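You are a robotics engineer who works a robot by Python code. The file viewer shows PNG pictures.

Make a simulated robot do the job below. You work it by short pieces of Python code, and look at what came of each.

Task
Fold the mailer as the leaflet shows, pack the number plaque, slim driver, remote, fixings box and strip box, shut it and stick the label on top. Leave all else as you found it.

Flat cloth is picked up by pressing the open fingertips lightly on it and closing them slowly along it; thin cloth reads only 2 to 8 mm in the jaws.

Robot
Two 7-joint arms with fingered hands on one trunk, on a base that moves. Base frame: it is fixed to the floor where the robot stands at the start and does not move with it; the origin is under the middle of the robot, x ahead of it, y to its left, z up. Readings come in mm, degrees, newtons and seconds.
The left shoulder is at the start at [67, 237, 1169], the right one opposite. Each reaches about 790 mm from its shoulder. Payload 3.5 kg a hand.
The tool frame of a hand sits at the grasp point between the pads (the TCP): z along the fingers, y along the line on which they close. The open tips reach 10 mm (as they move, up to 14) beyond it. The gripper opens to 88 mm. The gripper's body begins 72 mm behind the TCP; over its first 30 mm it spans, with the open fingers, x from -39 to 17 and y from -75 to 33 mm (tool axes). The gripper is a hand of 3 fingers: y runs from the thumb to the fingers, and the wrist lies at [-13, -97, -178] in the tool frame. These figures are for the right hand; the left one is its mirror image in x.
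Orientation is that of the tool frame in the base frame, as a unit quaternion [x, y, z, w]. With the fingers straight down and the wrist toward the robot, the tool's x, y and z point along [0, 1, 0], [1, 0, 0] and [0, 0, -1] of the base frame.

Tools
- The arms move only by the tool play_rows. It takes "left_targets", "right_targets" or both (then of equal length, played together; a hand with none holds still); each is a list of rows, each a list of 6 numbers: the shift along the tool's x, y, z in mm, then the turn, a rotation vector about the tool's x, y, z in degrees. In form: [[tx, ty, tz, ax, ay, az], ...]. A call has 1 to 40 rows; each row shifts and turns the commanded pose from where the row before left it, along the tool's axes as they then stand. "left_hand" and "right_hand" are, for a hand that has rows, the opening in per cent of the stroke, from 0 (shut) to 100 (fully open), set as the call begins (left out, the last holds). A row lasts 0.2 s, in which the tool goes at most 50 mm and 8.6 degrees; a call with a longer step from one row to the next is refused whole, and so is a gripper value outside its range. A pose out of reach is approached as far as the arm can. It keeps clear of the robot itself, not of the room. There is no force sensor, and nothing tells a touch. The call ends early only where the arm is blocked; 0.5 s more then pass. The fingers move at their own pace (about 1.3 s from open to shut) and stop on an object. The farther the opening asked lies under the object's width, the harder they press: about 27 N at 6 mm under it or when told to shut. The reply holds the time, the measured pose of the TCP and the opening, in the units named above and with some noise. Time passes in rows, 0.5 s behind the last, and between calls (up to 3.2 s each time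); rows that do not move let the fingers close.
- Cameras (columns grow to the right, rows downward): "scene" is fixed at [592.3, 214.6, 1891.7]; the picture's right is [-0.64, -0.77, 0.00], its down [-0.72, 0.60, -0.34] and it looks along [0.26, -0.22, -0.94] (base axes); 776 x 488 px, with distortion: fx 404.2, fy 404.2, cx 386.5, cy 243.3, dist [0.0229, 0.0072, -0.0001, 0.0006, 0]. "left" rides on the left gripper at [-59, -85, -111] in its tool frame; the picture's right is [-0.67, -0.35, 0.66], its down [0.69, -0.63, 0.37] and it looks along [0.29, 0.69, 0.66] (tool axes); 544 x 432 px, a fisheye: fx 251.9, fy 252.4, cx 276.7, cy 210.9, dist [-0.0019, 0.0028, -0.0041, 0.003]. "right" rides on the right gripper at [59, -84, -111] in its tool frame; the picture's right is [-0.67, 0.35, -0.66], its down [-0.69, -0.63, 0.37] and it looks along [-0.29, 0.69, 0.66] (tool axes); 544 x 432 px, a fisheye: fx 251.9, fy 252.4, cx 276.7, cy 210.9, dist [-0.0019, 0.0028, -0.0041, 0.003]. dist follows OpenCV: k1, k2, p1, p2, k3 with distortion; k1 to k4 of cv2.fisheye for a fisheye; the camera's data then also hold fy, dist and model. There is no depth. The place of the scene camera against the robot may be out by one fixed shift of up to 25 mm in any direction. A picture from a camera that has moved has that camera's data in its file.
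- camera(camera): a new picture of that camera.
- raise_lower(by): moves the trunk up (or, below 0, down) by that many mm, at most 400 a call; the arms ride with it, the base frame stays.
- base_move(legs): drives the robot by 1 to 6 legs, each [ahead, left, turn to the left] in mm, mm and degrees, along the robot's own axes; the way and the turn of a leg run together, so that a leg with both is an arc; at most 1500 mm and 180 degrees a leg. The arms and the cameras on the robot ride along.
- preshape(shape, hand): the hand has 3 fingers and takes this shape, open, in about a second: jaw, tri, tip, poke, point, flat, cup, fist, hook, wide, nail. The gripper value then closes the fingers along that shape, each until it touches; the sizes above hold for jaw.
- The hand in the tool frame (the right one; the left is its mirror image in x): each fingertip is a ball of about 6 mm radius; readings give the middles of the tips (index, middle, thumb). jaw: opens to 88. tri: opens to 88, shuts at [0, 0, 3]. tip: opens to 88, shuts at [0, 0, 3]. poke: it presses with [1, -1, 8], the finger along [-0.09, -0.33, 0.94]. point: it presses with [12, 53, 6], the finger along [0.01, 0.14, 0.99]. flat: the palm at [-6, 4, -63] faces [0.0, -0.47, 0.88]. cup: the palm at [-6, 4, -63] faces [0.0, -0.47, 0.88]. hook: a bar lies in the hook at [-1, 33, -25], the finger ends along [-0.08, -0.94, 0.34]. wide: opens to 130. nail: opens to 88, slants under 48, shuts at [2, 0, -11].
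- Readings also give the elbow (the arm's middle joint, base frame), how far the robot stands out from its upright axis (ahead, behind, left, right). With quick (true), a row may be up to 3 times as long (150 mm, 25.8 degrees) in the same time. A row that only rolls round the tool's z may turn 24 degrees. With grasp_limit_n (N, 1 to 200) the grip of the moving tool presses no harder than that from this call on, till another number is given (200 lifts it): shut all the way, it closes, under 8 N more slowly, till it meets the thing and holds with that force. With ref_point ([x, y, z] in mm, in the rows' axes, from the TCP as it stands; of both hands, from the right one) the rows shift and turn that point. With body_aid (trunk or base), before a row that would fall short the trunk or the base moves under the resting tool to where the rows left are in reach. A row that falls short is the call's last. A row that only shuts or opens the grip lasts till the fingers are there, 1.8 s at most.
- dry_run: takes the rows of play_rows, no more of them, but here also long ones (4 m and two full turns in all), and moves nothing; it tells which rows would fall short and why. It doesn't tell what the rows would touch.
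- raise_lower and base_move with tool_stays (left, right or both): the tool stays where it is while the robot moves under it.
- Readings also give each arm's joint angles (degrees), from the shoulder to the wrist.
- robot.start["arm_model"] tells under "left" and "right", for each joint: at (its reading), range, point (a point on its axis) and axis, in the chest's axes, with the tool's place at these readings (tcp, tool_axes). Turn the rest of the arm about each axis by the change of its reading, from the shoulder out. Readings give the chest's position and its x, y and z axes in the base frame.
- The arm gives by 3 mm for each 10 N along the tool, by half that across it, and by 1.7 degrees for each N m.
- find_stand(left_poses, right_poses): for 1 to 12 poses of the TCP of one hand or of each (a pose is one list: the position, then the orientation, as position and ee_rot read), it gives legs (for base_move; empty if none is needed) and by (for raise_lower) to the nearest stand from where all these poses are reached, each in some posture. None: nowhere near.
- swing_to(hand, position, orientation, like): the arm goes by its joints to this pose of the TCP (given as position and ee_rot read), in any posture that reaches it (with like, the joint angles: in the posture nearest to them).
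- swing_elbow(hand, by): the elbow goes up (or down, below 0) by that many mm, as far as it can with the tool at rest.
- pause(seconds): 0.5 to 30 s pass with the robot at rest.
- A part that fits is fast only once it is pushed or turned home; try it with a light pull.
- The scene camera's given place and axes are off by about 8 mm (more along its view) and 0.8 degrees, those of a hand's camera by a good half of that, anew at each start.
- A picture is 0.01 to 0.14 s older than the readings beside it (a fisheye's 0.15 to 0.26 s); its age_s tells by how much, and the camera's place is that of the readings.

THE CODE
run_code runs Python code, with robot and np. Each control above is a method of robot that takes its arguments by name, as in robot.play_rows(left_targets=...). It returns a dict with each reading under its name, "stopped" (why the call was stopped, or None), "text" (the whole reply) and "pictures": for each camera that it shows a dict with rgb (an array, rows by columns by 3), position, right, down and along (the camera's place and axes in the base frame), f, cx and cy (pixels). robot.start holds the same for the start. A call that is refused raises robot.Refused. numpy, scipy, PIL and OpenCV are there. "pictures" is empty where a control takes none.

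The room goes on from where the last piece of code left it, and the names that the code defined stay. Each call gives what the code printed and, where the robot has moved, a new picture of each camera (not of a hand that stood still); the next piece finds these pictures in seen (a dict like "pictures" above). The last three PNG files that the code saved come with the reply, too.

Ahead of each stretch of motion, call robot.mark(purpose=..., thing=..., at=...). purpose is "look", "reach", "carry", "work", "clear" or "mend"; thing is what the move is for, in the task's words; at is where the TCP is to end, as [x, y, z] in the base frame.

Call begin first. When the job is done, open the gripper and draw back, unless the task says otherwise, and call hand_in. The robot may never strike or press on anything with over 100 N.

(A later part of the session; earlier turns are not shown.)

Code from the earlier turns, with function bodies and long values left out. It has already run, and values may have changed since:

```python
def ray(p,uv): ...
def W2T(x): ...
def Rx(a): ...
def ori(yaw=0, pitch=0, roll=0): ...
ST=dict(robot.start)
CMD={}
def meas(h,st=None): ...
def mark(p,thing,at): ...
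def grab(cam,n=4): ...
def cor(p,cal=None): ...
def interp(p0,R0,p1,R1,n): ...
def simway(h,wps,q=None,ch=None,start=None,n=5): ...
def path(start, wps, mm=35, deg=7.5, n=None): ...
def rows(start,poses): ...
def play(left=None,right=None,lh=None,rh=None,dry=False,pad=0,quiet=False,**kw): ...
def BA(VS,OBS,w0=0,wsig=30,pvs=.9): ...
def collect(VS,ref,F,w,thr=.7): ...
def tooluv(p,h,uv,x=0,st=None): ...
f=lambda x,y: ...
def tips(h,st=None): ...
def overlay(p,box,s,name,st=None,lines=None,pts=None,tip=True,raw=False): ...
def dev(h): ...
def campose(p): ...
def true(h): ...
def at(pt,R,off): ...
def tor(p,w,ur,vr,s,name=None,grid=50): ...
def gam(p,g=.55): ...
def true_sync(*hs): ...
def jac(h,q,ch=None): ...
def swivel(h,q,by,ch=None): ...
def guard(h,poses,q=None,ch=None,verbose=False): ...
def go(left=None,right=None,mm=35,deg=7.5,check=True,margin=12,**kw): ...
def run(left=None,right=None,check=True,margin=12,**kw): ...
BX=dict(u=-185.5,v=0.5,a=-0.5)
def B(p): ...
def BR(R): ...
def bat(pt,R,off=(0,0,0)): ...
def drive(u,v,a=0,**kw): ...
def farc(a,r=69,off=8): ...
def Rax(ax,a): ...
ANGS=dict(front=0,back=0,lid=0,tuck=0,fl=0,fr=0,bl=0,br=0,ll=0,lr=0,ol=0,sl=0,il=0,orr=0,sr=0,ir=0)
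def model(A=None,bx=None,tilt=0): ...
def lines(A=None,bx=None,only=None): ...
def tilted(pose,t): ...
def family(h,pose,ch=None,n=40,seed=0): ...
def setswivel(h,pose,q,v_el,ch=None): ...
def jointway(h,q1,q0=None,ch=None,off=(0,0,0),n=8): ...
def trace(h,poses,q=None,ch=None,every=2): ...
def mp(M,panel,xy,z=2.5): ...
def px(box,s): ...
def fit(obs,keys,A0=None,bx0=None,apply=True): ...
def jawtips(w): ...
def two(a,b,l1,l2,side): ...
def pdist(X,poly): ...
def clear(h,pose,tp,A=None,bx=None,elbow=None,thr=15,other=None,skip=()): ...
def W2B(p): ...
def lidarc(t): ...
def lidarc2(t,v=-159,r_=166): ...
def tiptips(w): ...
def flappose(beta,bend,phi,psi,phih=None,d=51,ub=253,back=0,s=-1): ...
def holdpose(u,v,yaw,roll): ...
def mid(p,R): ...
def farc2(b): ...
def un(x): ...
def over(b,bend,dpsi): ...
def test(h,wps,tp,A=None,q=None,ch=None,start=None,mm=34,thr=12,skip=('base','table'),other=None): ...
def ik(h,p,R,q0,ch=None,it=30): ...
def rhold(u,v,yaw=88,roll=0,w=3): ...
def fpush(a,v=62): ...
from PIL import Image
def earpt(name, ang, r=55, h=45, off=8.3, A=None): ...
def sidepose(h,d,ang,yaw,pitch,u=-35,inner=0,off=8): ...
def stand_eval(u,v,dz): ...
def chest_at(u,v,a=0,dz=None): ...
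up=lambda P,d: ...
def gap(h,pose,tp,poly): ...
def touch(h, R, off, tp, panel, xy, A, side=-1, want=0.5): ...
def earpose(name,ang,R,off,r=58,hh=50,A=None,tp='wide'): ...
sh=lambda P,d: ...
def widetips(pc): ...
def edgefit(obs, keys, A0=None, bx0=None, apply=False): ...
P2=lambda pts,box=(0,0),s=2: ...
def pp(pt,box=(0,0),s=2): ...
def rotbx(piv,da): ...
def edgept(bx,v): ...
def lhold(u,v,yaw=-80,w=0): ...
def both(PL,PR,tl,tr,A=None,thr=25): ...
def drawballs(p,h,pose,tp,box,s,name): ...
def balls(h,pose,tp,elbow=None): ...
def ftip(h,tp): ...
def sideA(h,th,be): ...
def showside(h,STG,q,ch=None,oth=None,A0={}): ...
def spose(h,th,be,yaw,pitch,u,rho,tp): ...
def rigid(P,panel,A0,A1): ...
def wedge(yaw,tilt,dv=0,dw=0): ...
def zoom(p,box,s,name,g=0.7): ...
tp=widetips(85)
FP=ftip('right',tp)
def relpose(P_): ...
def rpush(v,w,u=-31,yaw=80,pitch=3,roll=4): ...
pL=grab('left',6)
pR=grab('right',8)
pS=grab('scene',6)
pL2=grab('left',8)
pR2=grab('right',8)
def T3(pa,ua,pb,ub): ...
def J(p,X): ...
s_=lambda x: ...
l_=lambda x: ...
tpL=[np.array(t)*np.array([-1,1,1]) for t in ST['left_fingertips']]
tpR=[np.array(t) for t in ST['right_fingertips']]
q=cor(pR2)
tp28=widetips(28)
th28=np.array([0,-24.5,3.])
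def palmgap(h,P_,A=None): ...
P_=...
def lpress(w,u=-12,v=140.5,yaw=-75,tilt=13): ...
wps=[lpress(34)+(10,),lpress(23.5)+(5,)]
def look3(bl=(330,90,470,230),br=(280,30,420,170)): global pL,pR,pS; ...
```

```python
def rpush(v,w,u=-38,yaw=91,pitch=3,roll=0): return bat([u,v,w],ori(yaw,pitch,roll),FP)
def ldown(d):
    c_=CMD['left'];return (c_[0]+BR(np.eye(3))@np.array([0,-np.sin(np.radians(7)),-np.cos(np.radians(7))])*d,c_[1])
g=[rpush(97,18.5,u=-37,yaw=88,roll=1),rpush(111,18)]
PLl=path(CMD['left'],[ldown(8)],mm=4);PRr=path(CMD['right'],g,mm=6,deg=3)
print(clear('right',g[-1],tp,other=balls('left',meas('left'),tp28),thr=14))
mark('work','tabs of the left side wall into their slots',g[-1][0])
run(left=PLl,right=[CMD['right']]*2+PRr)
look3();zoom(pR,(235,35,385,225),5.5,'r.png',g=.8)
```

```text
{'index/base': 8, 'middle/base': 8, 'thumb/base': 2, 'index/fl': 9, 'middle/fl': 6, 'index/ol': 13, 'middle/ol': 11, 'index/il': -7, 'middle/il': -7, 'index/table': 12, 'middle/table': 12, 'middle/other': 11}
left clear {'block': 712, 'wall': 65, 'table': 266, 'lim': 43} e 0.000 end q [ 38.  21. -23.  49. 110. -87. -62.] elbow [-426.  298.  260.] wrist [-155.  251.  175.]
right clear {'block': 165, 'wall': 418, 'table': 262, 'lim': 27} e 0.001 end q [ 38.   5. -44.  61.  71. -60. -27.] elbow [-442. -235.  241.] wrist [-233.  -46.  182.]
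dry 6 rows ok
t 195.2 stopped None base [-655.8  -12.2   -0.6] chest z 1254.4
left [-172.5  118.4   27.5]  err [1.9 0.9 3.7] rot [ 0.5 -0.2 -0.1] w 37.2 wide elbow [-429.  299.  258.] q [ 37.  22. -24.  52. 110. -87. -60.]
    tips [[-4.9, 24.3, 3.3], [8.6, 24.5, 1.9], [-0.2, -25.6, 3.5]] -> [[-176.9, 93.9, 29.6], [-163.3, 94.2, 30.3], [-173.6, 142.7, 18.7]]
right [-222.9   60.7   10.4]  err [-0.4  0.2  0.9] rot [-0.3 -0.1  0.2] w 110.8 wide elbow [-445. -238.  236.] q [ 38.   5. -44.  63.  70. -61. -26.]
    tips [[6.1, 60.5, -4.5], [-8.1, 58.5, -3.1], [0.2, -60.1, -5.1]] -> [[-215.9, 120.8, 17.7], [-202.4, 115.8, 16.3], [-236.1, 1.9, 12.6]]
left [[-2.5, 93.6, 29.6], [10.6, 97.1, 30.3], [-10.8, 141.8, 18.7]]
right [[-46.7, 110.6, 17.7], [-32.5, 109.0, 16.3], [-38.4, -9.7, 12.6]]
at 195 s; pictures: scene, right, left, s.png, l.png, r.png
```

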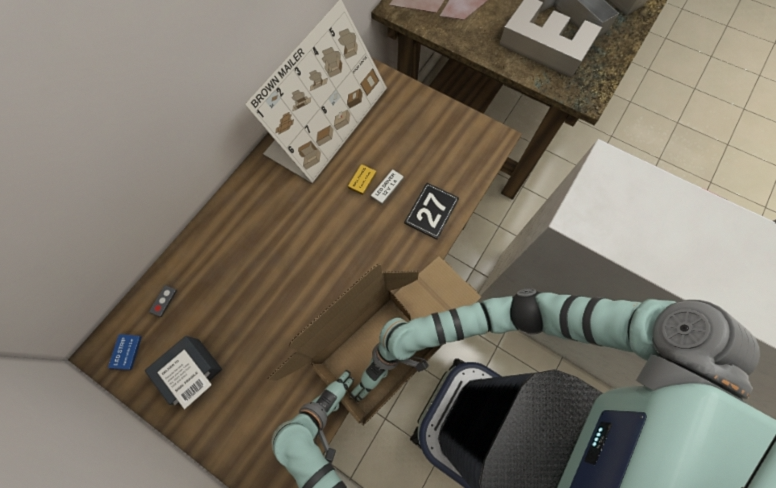

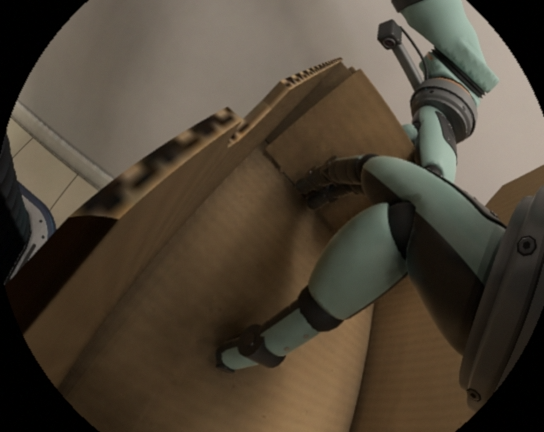

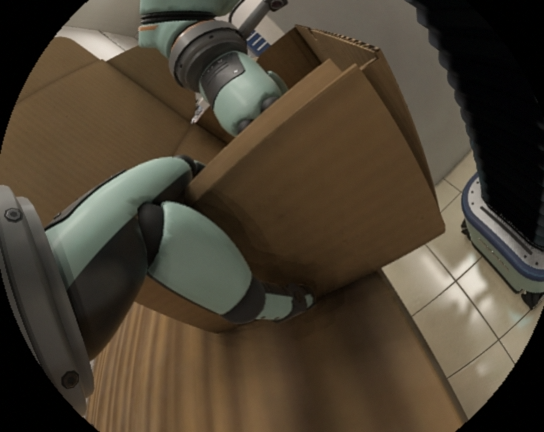

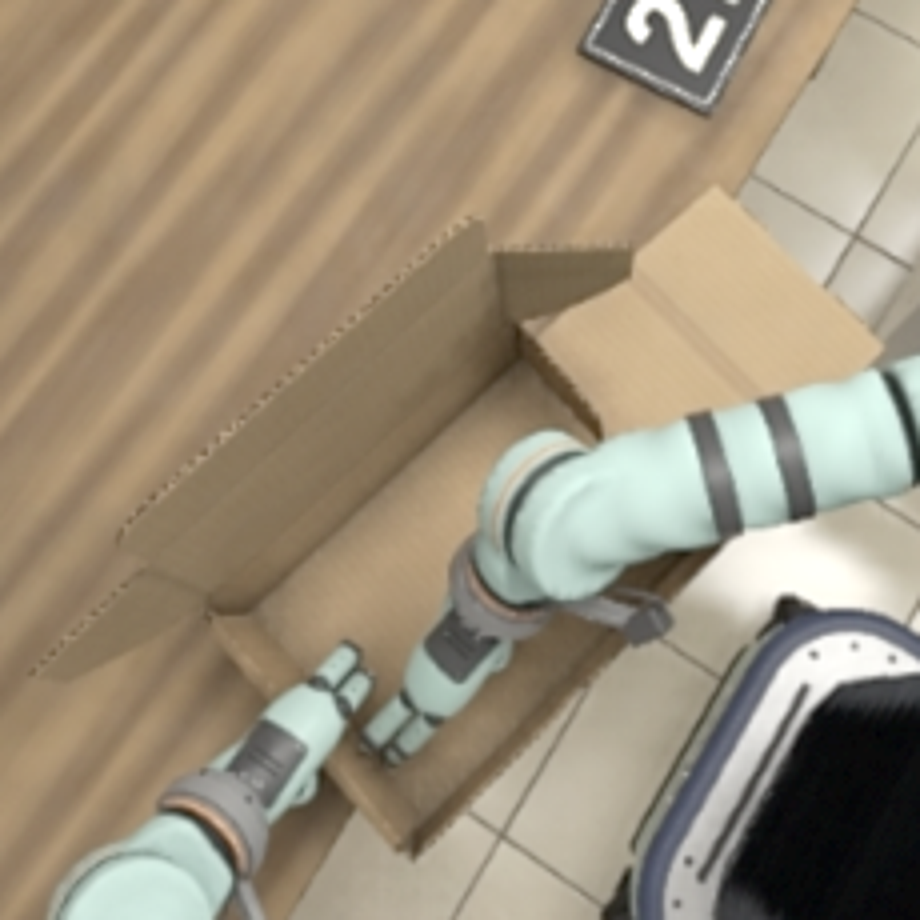

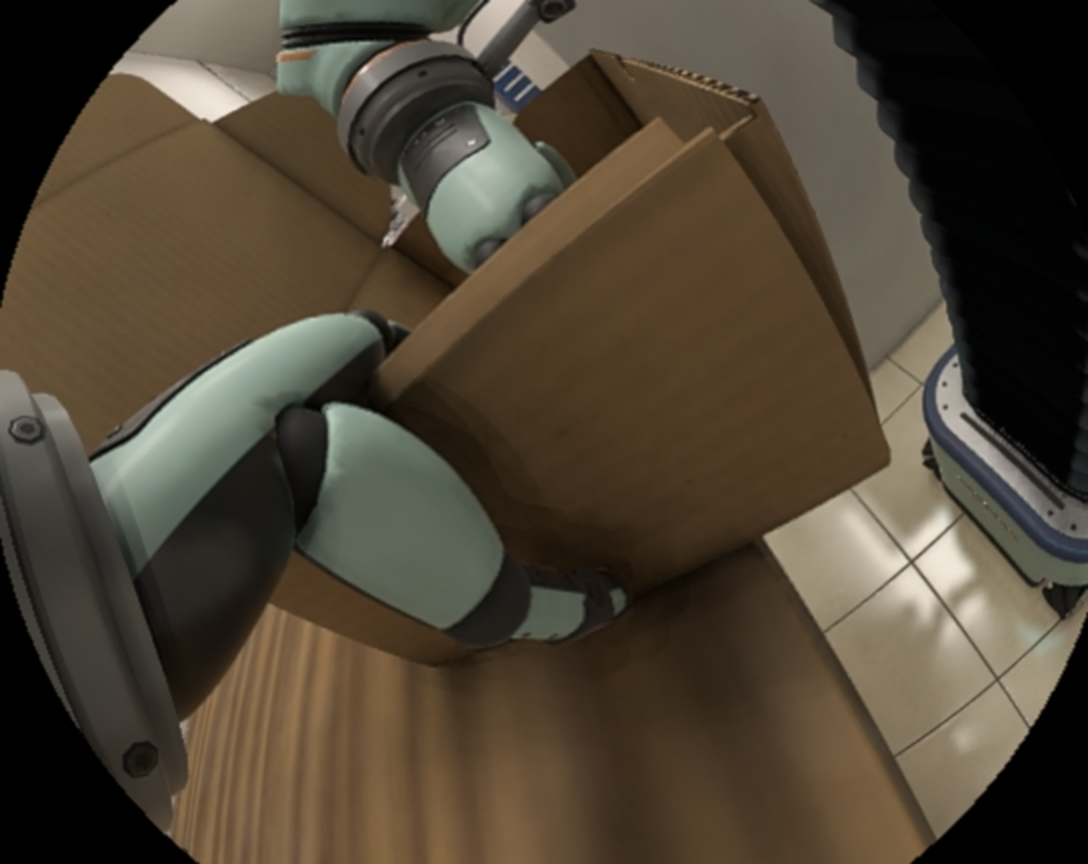

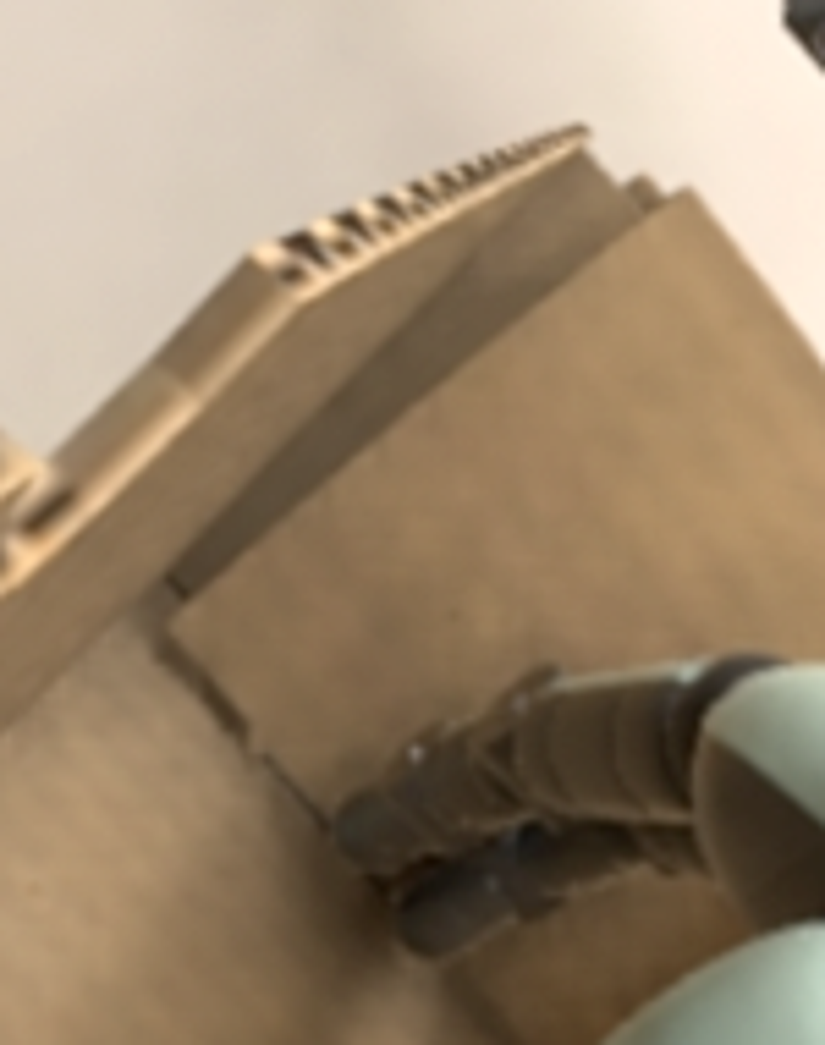

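```python
def spine_views(name='s.png'):
    global pL,pR
    pL=grab('left',10);pR=grab('right',10)
    im=Image.new('RGB',(1500,1000))
    im.paste(zoom(pR,(325,50,375,90),15,'x.png',g=.8),(0,0));im.paste(zoom(pR,(255,130,315,200),12,'x.png',g=.8),(760,0));im.paste(zoom(pL,(310,35,385,75),10,'x.png',g=.8),(0,600))
    import os;os.remove('x.png');im.save(name)
spine_views('a.png')
PLl=path(CMD['left'],[ldown(9)],mm=3);PRr=path(CMD['right'],[rpush(114.5,17)],mm=3)
run(left=PLl,right=PRr)
spine_views('b.png');Image.fromarray(pL['rgb']).resize((1088,864),Image.LANCZOS).save('l.png')
for h in('left','right'): print(h,[W2B(t).round(1).tolist() for t in tips(h)])
```

```text
left clear {'block': 706, 'wall': 69, 'table': 266, 'lim': 42} e 0.000 end q [ 39.  20. -23.  46. 110. -87. -65.] elbow [-424.  292.  261.] wrist [-156.  250.  166.]
right clear {'block': 190, 'wall': 415, 'table': 262, 'lim': 26} e 0.001 end q [ 39.   4. -44.  60.  71. -59. -28.] elbow [-441. -231.  242.] wrist [-232.  -42.  181.]
dry 3 rows ok
t 197.0 stopped None base [-655.8  -12.2   -0.6] chest z 1253.8
left [-172.   116.4   25.7]  err [ 2.7 -0.1 10.8] rot [ 0.4 -0.8 -0.1] w 37.1 wide elbow [-426.  301.  261.] q [ 38.  21. -23.  51. 109. -87. -62.]
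    tips [[-4.9, 24.3, 3.3], [8.6, 24.5, 1.9], [-0.2, -25.6, 3.5]] -> [[-176.4, 91.8, 27.8], [-162.9, 92.1, 28.6], [-173.0, 140.6, 16.9]]
right [-221.2   63.9    8.1]  err [ 0.4  0.1 -0.4] rot [-0.2 -0.1  0.2] w 112.0 wide elbow [-441. -232.  241.] q [ 39.   4. -44.  61.  70. -60. -27.]
    tips [[6.1, 60.5, -4.5], [-9.3, 61.8, -4.0], [0.7, -62.2, -4.7]] -> [[-214.2, 124.0, 15.6], [-198.9, 122.0, 15.2], [-235.3, 3.2, 9.7]]
left [[-1.6, 91.7, 27.8], [11.5, 95.2, 28.6], [-9.7, 140.0, 16.9]]
right [[-45.9, 114.1, 15.6], [-30.5, 115.8, 15.2], [-38.0, -8.3, 9.7]]
at 197 s; pictures: scene, right, a.png, b.png, l.png
```

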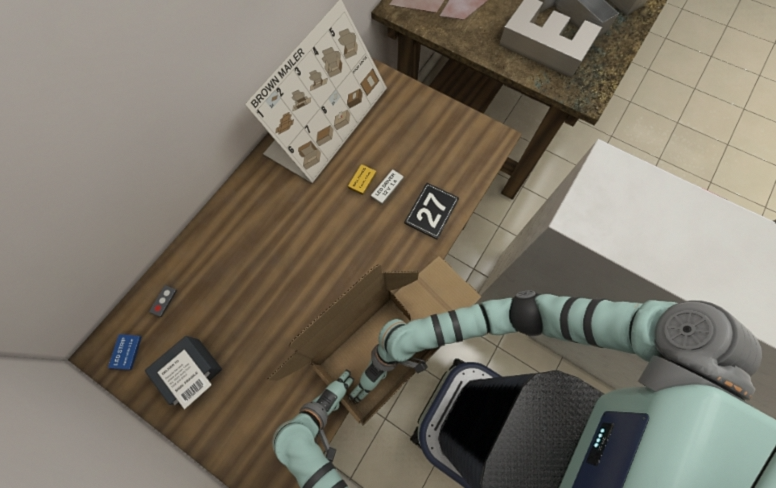

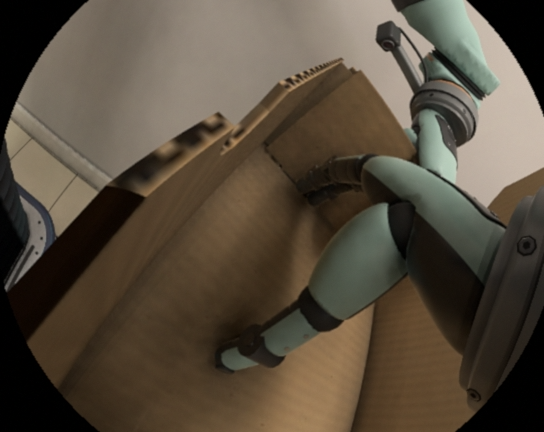

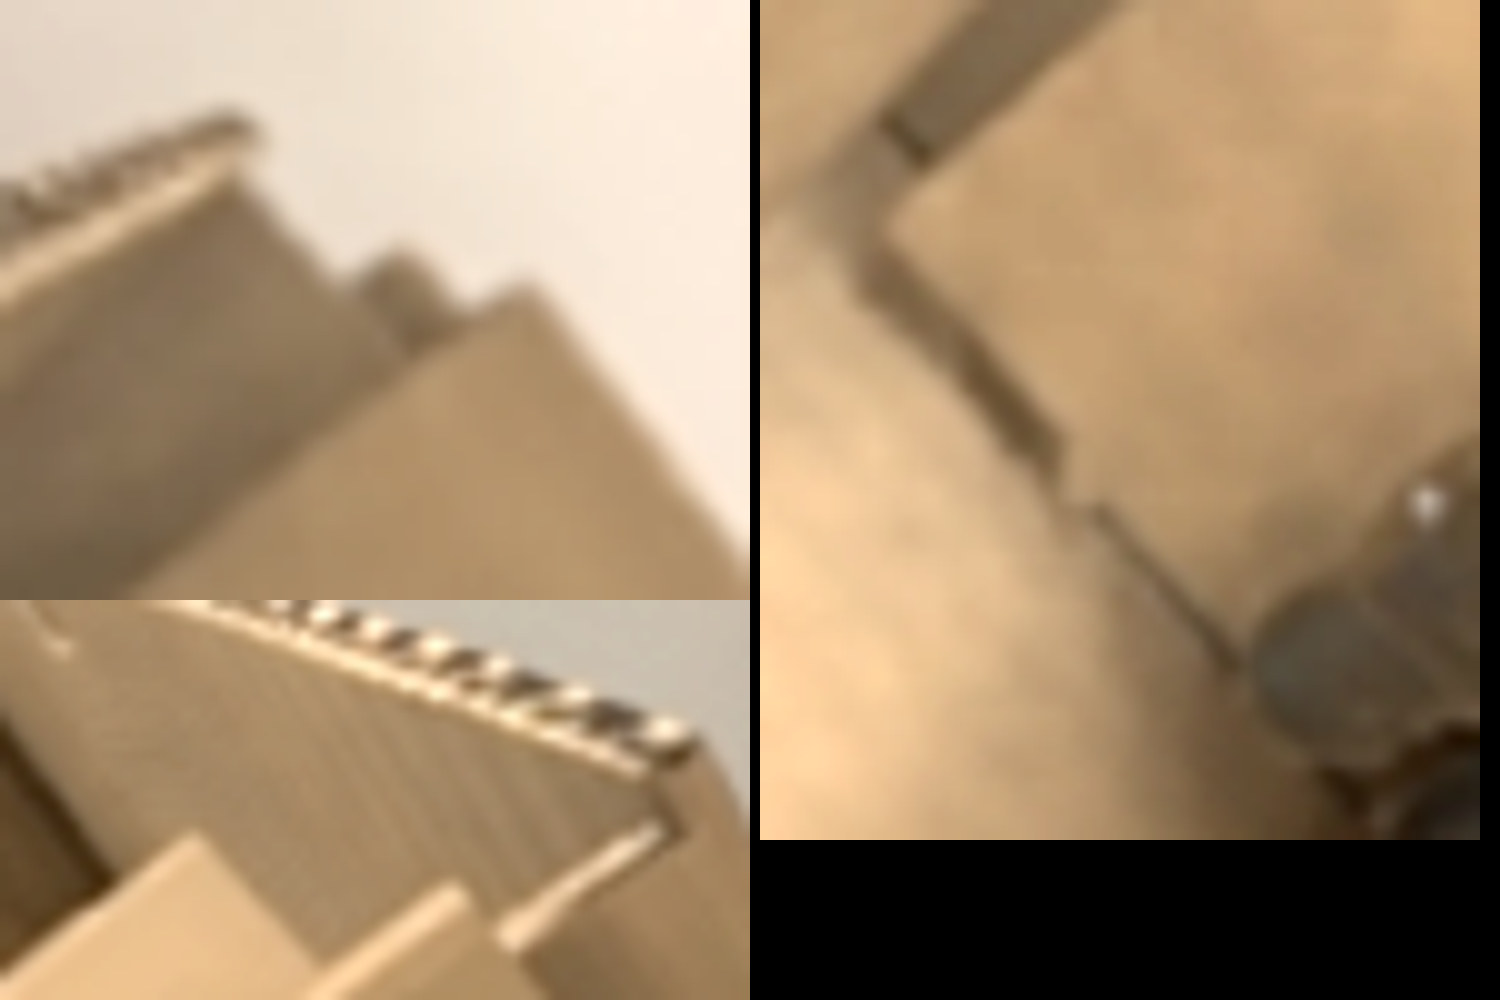

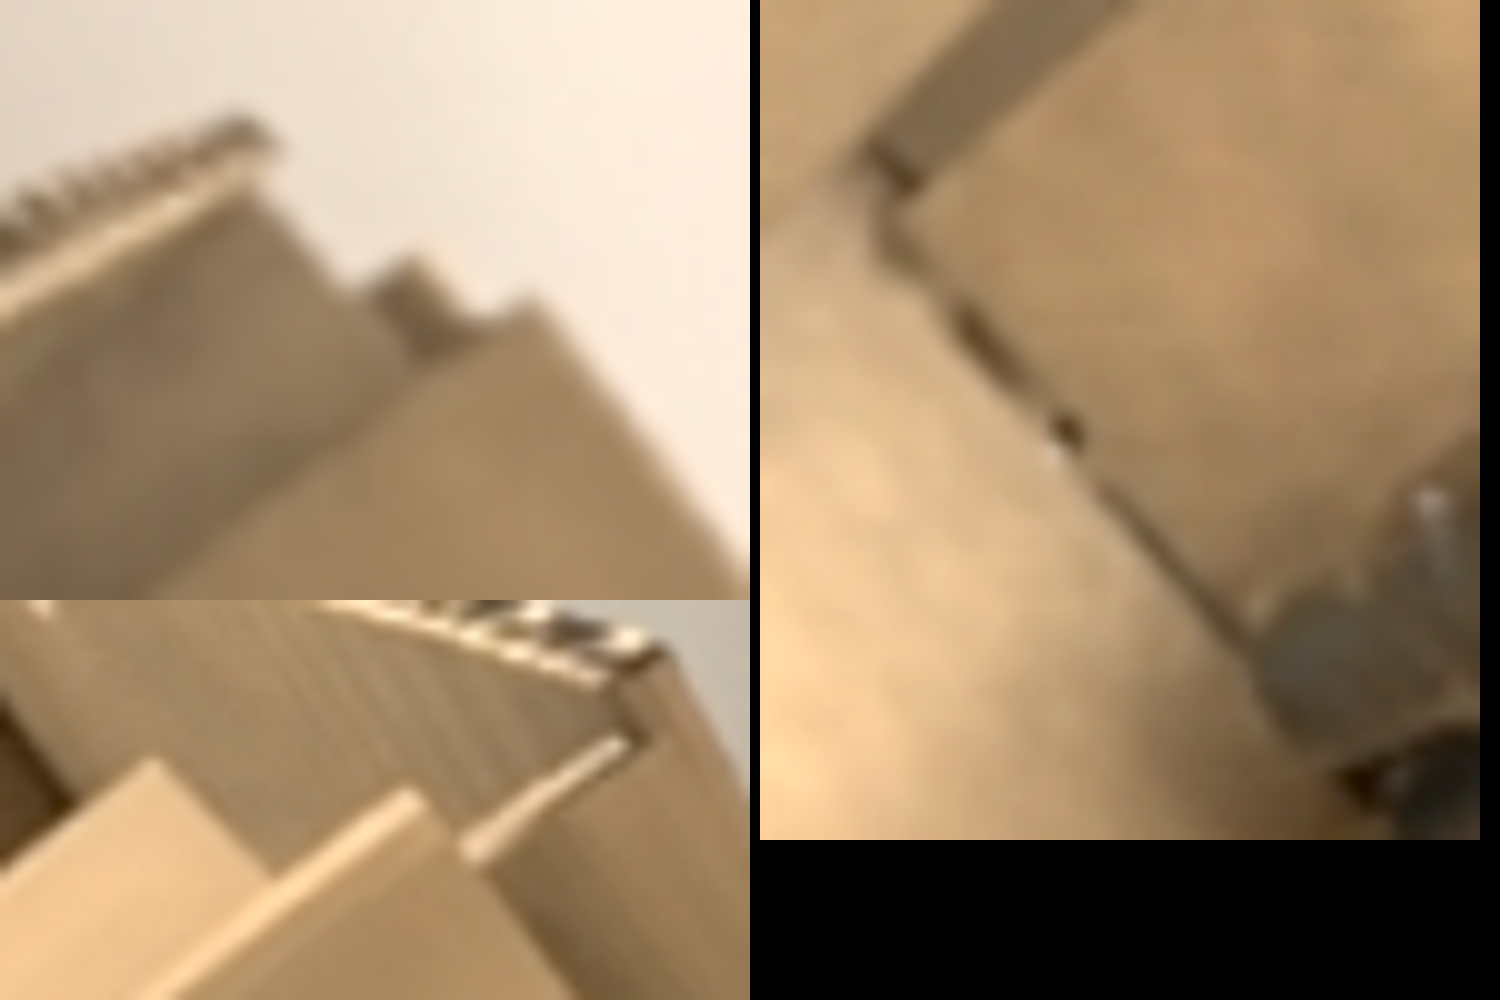

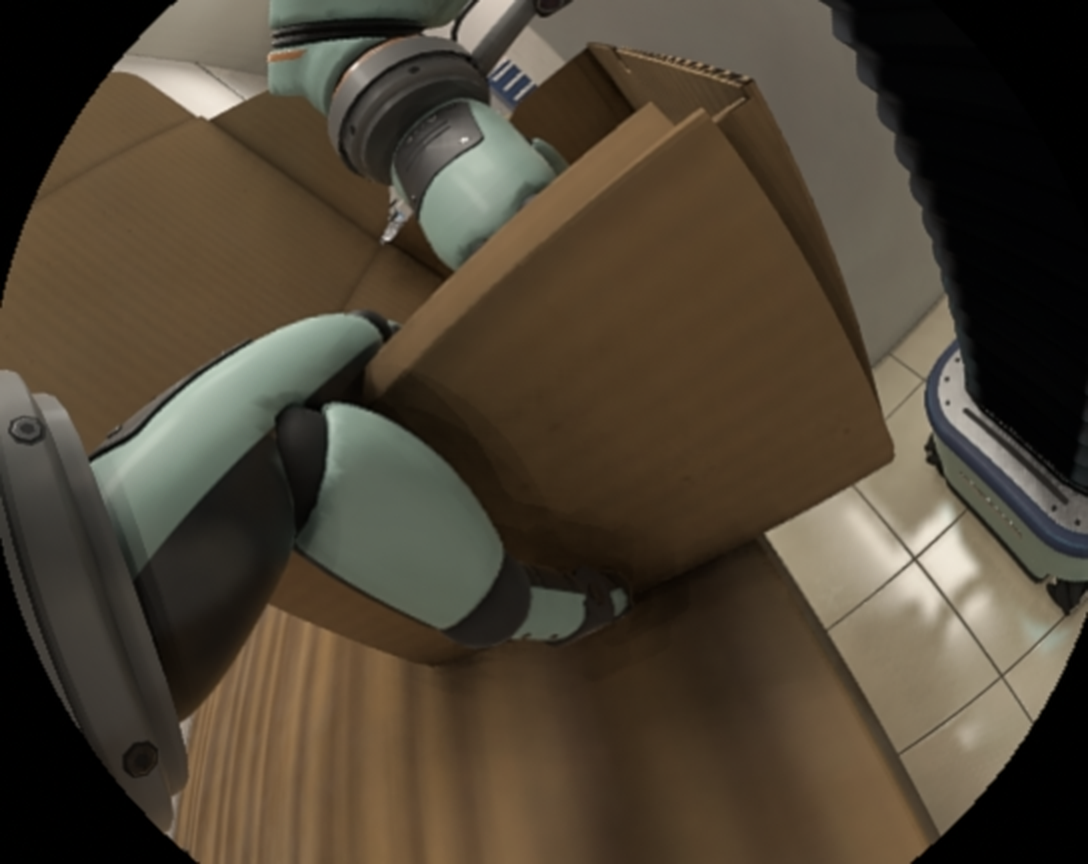

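```python
q=cor(pR);C=W2B(np.ravel(W2T(q['position'])));print('cam',C.round(1))
def bray(q,uv):
    d=ray(q,np.array([uv]))[0];o=q['position'];a=W2B(np.ravel(W2T(o)));b=W2B(np.ravel(W2T(o+d/np.linalg.norm(d)*100)));return a,(b-a)/100
def onv(q,uv,v,ax=1):
    a,d=bray(q,uv);return (a+d*(v-a[ax])/d[ax]).round(1)
t_=lambda x:pp(x,(325,50),15);f_=lambda x:pp((x[0]-760,x[1]),(255,130),12)
for n,uv,vs in(('inner top',t_((535,297)),(124,126)),('outer top',t_((415,255)),(133,)),('front top',t_((265,135)),(129.5,)),('inner foot corner',f_((895,218)),(120,122,124)),('ear foot',f_((875,145)),(128,)),('ear foot2',f_((915,185)),(128,)),('tab root',f_((1085,440)),(120,122,124)),('tab line a',f_((1105,490)),(120,122,124)),('tab line b',f_((1250,655)),(120,122,124))):
    print(n,[onv(q,uv,v).tolist() for v in vs],'on base',onv(q,uv,2.5,2))
zoom(pR,(255,130,350,245),9,'r.png',g=.7)
zoom(pL,(280,10,400,130),8,'l.png',g=.7)
```

```text
cam [-93.9 -32.2 106.8]
inner top [[-85.0, 124.0, 94.0], [-84.9, 126.0, 93.8]] on base [ -21.  1238.1    2.5]
outer top [[-88.8, 133.0, 90.3]] on base [ -61.2 1011.8    2.5]
front top [[-96.4, 129.5, 89.0]] on base [-108.4  914.5    2.5]
inner foot corner [[-82.1, 120.0, 10.2], [-81.9, 122.0, 8.9], [-81.8, 124.0, 7.6]] on base [-81.1 132.1   2.5]
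ear foot [[-85.8, 128.0, 7.6]] on base [-85.3 136.2   2.5]
ear foot2 [[-82.2, 128.0, 7.8]] on base [-81.6 136.5   2.5]
tab root [[-64.4, 120.0, 9.7], [-64.0, 122.0, 8.4], [-63.7, 124.0, 7.1]] on base [-62.2 131.3   2.5]
tab line a [[-61.2, 120.0, 8.4], [-60.8, 122.0, 7.1], [-60.3, 124.0, 5.8]] on base [-59.2 129.1   2.5]
tab line b [[-47.4, 120.0, 8.3], [-46.8, 122.0, 7.1], [-46.2, 124.0, 5.8]] on base [-44.7 129.    2.5]
at 197 s; pictures: r.png, l.png
```

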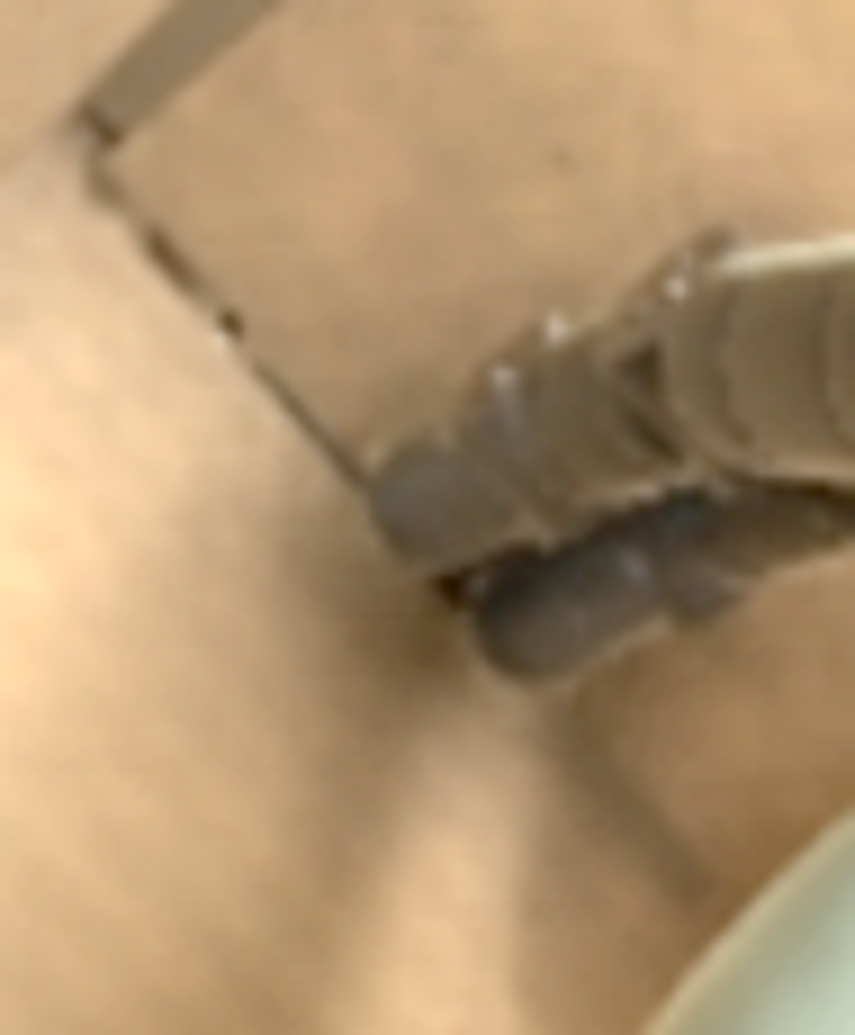

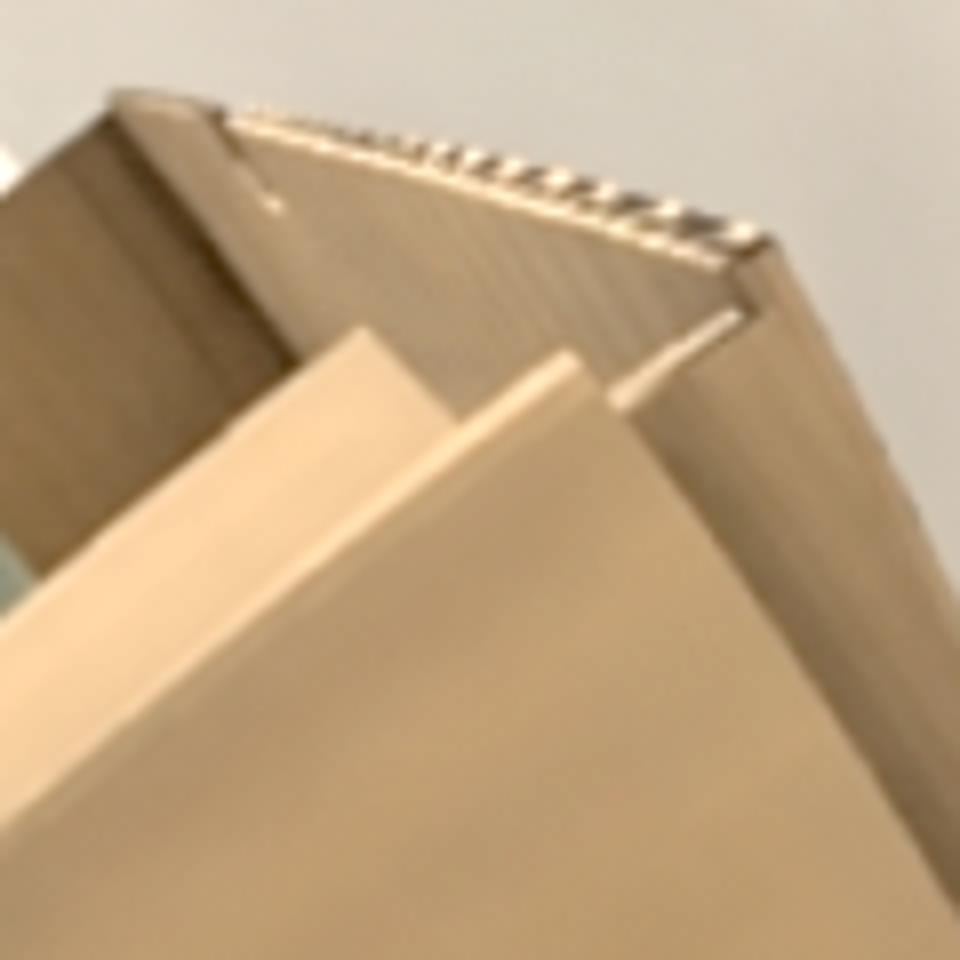

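```python
zoom(pR,(385,85,485,185),9,'r.png',g=.6)
zoom(pL,(130,130,260,260),7,'l.png',g=.5)
ANGS.update(sl=57,il=119);print(palmgap('left',meas('left')));tpL=[np.array(t)*np.array([-1,1,1]) for t in ST['left_fingertips']];print(clear('left',meas('left'),tpL,thr=8))
```

```text
[(-9.5, [-21.0, 13.0, -69.0]), (-3.0, [-22.0, 3.0, -67.0])]
{'palm/fl': 6, 'thumb/fl': 6, 'thumbbase/fl': 7, 'palm/bl': 4, 'palm/ol': -6, 'thumb/ol': 1, 'thumbbase/ol': 1, 'palm/il': -11, 'thumbbase/il': 5}
at 197 s; pictures: r.png, l.png
```

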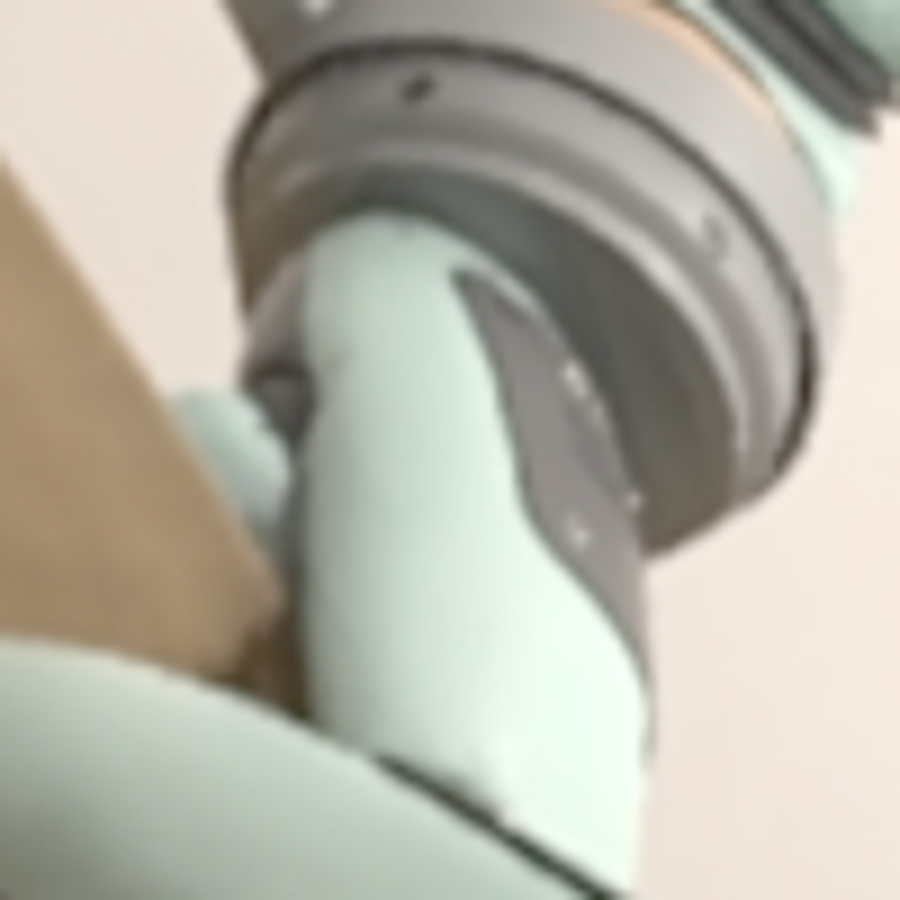

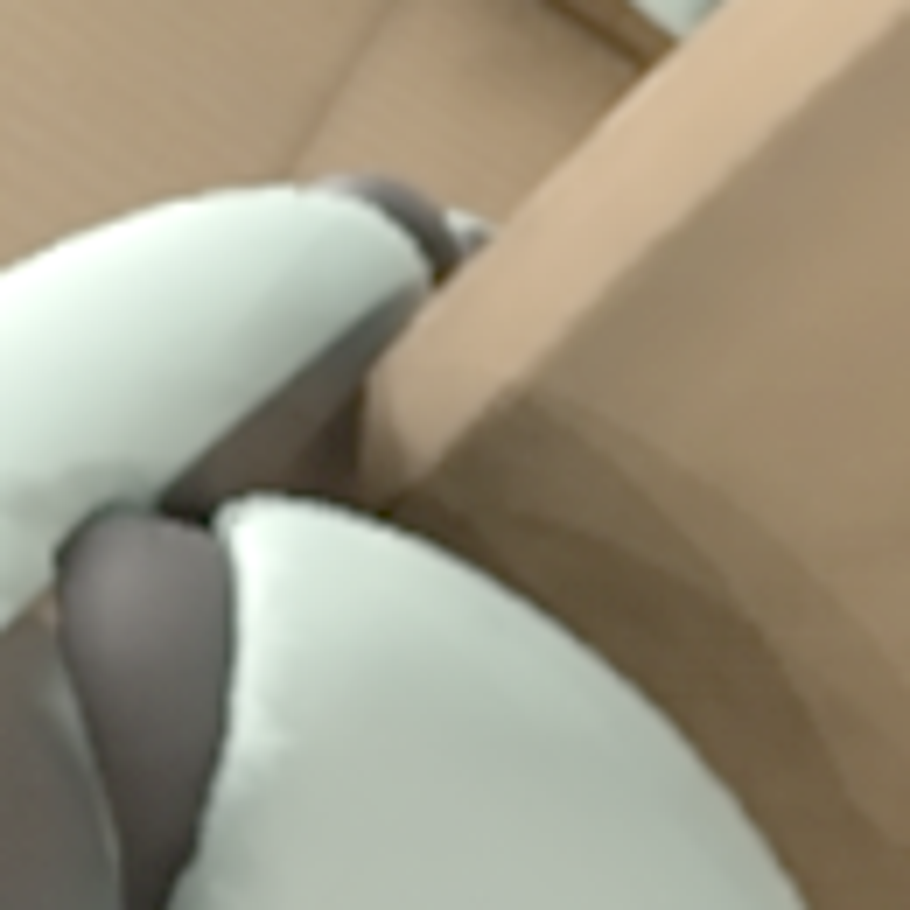

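```python
PRr=path(CMD['right'],[rpush(119.5,16)],mm=2.5);PLl=path(CMD['left'],[ldown(7)],mm=2.5)
run(left=[CMD['left']]+PLl,right=PRr)
spine_views('b.png');zoom(pR,(255,130,350,245),9,'r.png',g=.7)
for h in('left','right'): print(h,[W2B(t).round(1).tolist() for t in tips(h)])
```

```text
left clear {'block': 699, 'wall': 76, 'table': 267, 'lim': 39} e 0.000 end q [ 40.  18. -23.  41. 109. -86. -68.] elbow [-421.  284.  265.] wrist [-156.  249.  159.]
right clear {'block': 197, 'wall': 410, 'table': 265, 'lim': 25} e 0.001 end q [ 40.   3. -44.  57.  72. -59. -29.] elbow [-441. -223.  246.] wrist [-231.  -38.  180.]
dry 4 rows ok
t 198.4 stopped None base [-655.8  -12.2   -0.6] chest z 1253.8
left [-171.2  116.    22.4]  err [ 3.7  0.4 14.4] rot [ 0.7 -1.2 -0.1] w 38.1 wide elbow [-426.  296.  261.] q [ 38.  21. -23.  50. 109. -86. -63.]
    tips [[-4.9, 24.3, 3.3], [8.6, 24.5, 1.9], [-0.1, -25.6, 1.4]] -> [[-175.6, 91.4, 24.3], [-162.1, 91.8, 25.2], [-171.9, 140.7, 15.7]]
right [-220.3   67.9    8.6]  err [ 0.2 -0.8  1.1] rot [-0.1 -0.4  0.2] w 111.0 wide elbow [-439. -226.  242.] q [ 39.   3. -44.  60.  70. -59. -27.]
    tips [[6.1, 60.5, -4.5], [-10.0, 60.4, -3.4], [-0.2, -62.1, -4.9]] -> [[-213.3, 128.0, 16.2], [-197.6, 124.5, 15.2], [-233.5, 7.1, 10.2]]
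left [[-0.7, 91.6, 24.3], [12.4, 95.0, 25.2], [-8.7, 140.3, 15.7]]
right [[-46.0, 118.2, 16.2], [-29.9, 118.5, 15.2], [-37.2, -4.1, 10.2]]
at 198 s; pictures: scene, right, b.png, r.png
```

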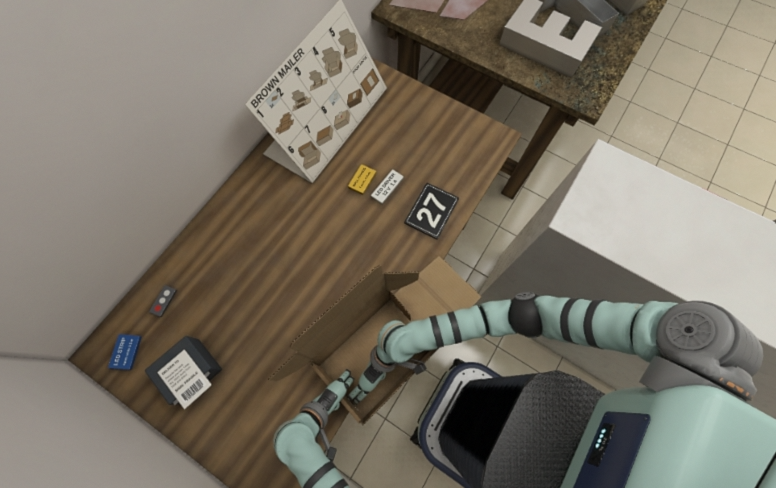

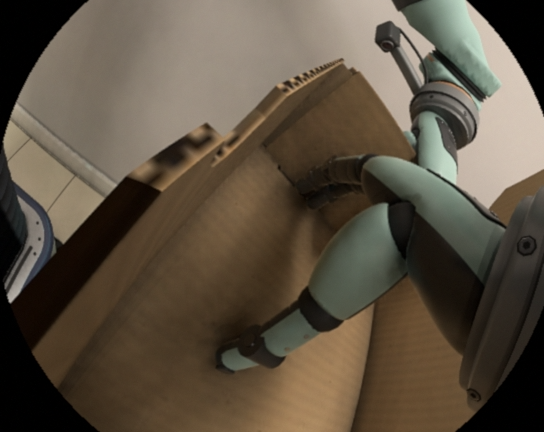

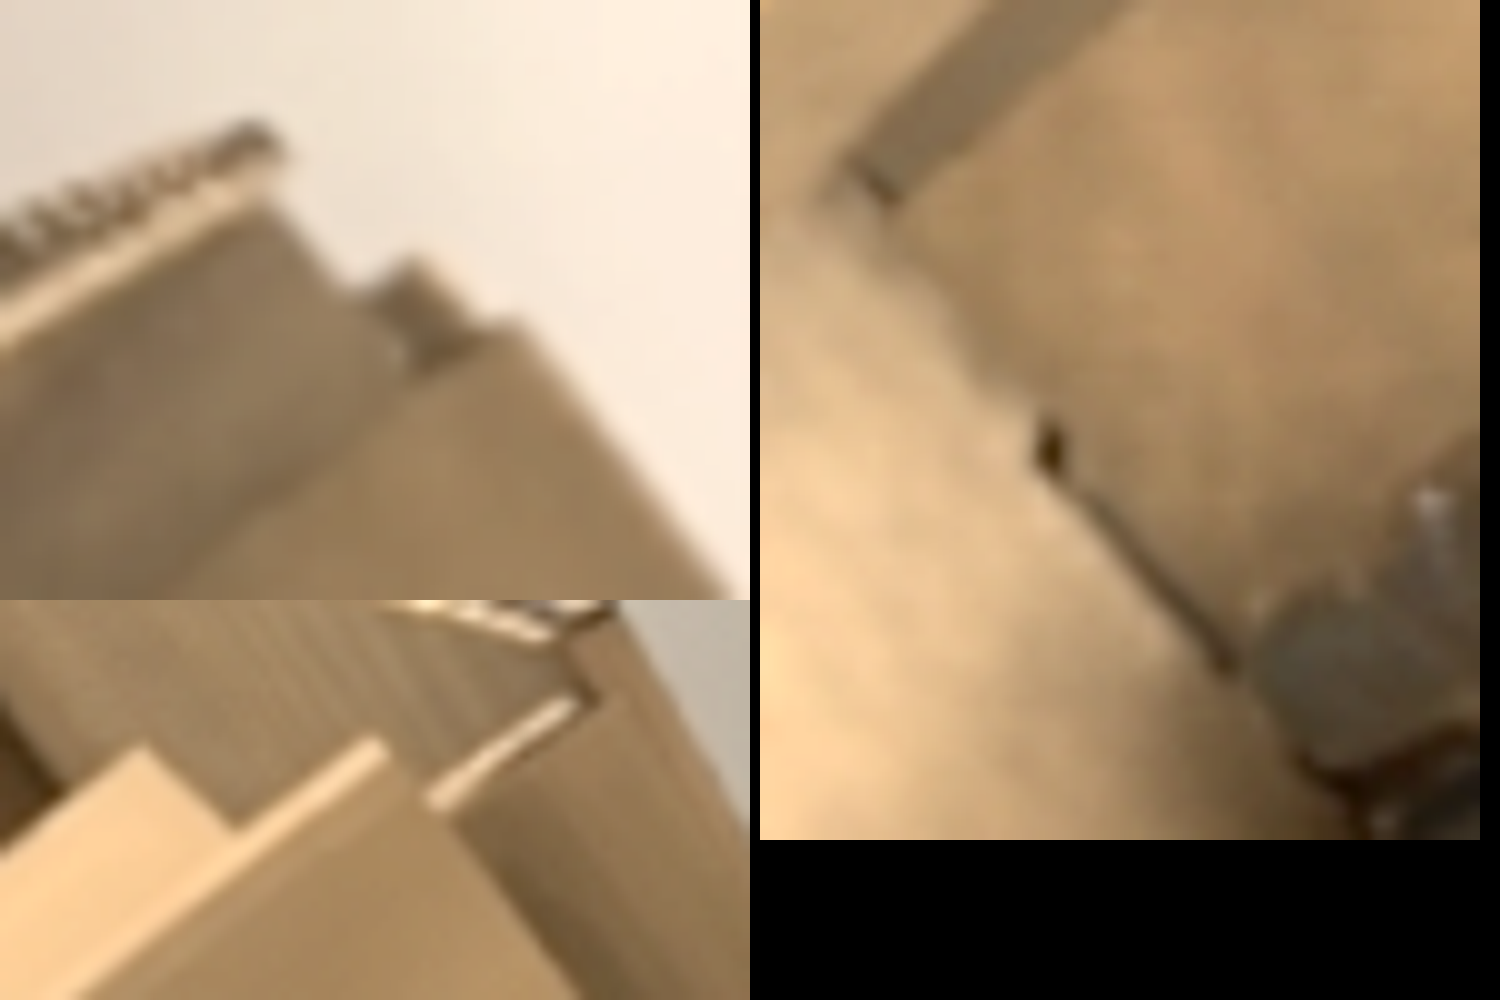

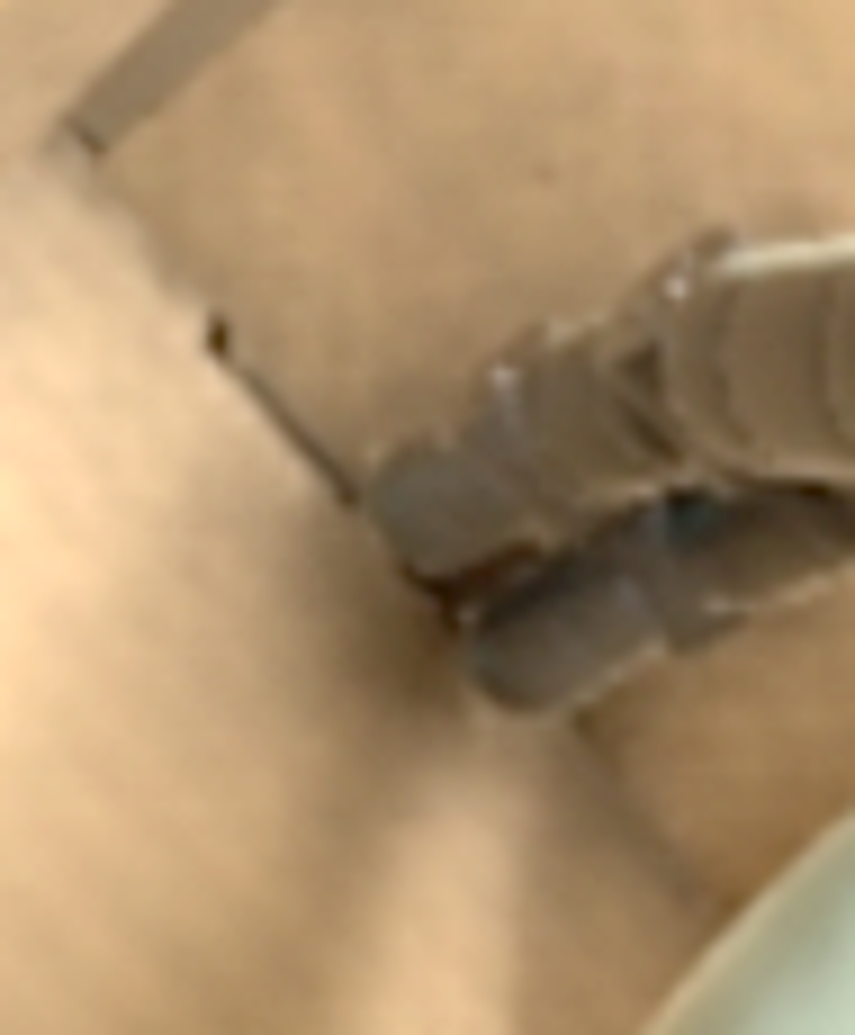

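```python
PLl=path(CMD['left'],[ldown(6)],mm=2.5)
run(left=PLl,right=[(CMD['right'][0]+[0,0,-1],CMD['right'][1])])
spine_views('b.png');zoom(pR,(255,130,350,245),9,'r.png',g=.7)
for h in('left','right'): print(h,[W2B(t).round(1).tolist() for t in tips(h)])
```

```text
left clear {'block': 694, 'wall': 83, 'table': 267, 'lim': 36} e 0.000 end q [ 41.  18. -22.  38. 109. -86. -70.] elbow [-418.  279.  266.] wrist [-156.  249.  153.]
right clear {'block': 201, 'wall': 410, 'table': 265, 'lim': 25} e 0.001 end q [ 40.   2. -44.  57.  71. -58. -29.] elbow [-441. -223.  246.] wrist [-231.  -38.  179.]
dry 3 rows ok
t 199.5 stopped None base [-655.8  -12.2   -0.6] chest z 1254.3
left [-171.5  115.9   20.8]  err [ 3.5  1.  18.8] rot [ 0.9 -1.7 -0.1] w 38.1 wide elbow [-423.  297.  260.] q [ 38.  20. -23.  49. 108. -86. -64.]
    tips [[-4.9, 24.3, 3.3], [8.6, 24.5, 1.9], [-0.1, -25.6, 1.4]] -> [[-176.0, 91.3, 22.6], [-162.4, 91.7, 23.6], [-172.2, 140.7, 14.2]]
right [-221.    66.6    7.5]  err [-0.6 -2.1  1. ] rot [-0.1 -0.4  0. ] w 110.7 wide elbow [-436. -226.  242.] q [ 39.   3. -44.  59.  70. -59. -27.]
    tips [[6.1, 60.5, -4.5], [-8.7, 60.5, -2.7], [0.4, -62.0, -5.4]] -> [[-214.0, 126.7, 15.1], [-199.5, 123.6, 13.3], [-235.0, 6.0, 9.7]]
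left [[-1.0, 91.4, 22.6], [12.1, 94.9, 23.6], [-9.0, 140.2, 14.2]]
right [[-46.3, 116.8, 15.1], [-31.5, 117.2, 13.3], [-38.3, -5.5, 9.7]]
at 200 s; pictures: scene, b.png, r.png
```

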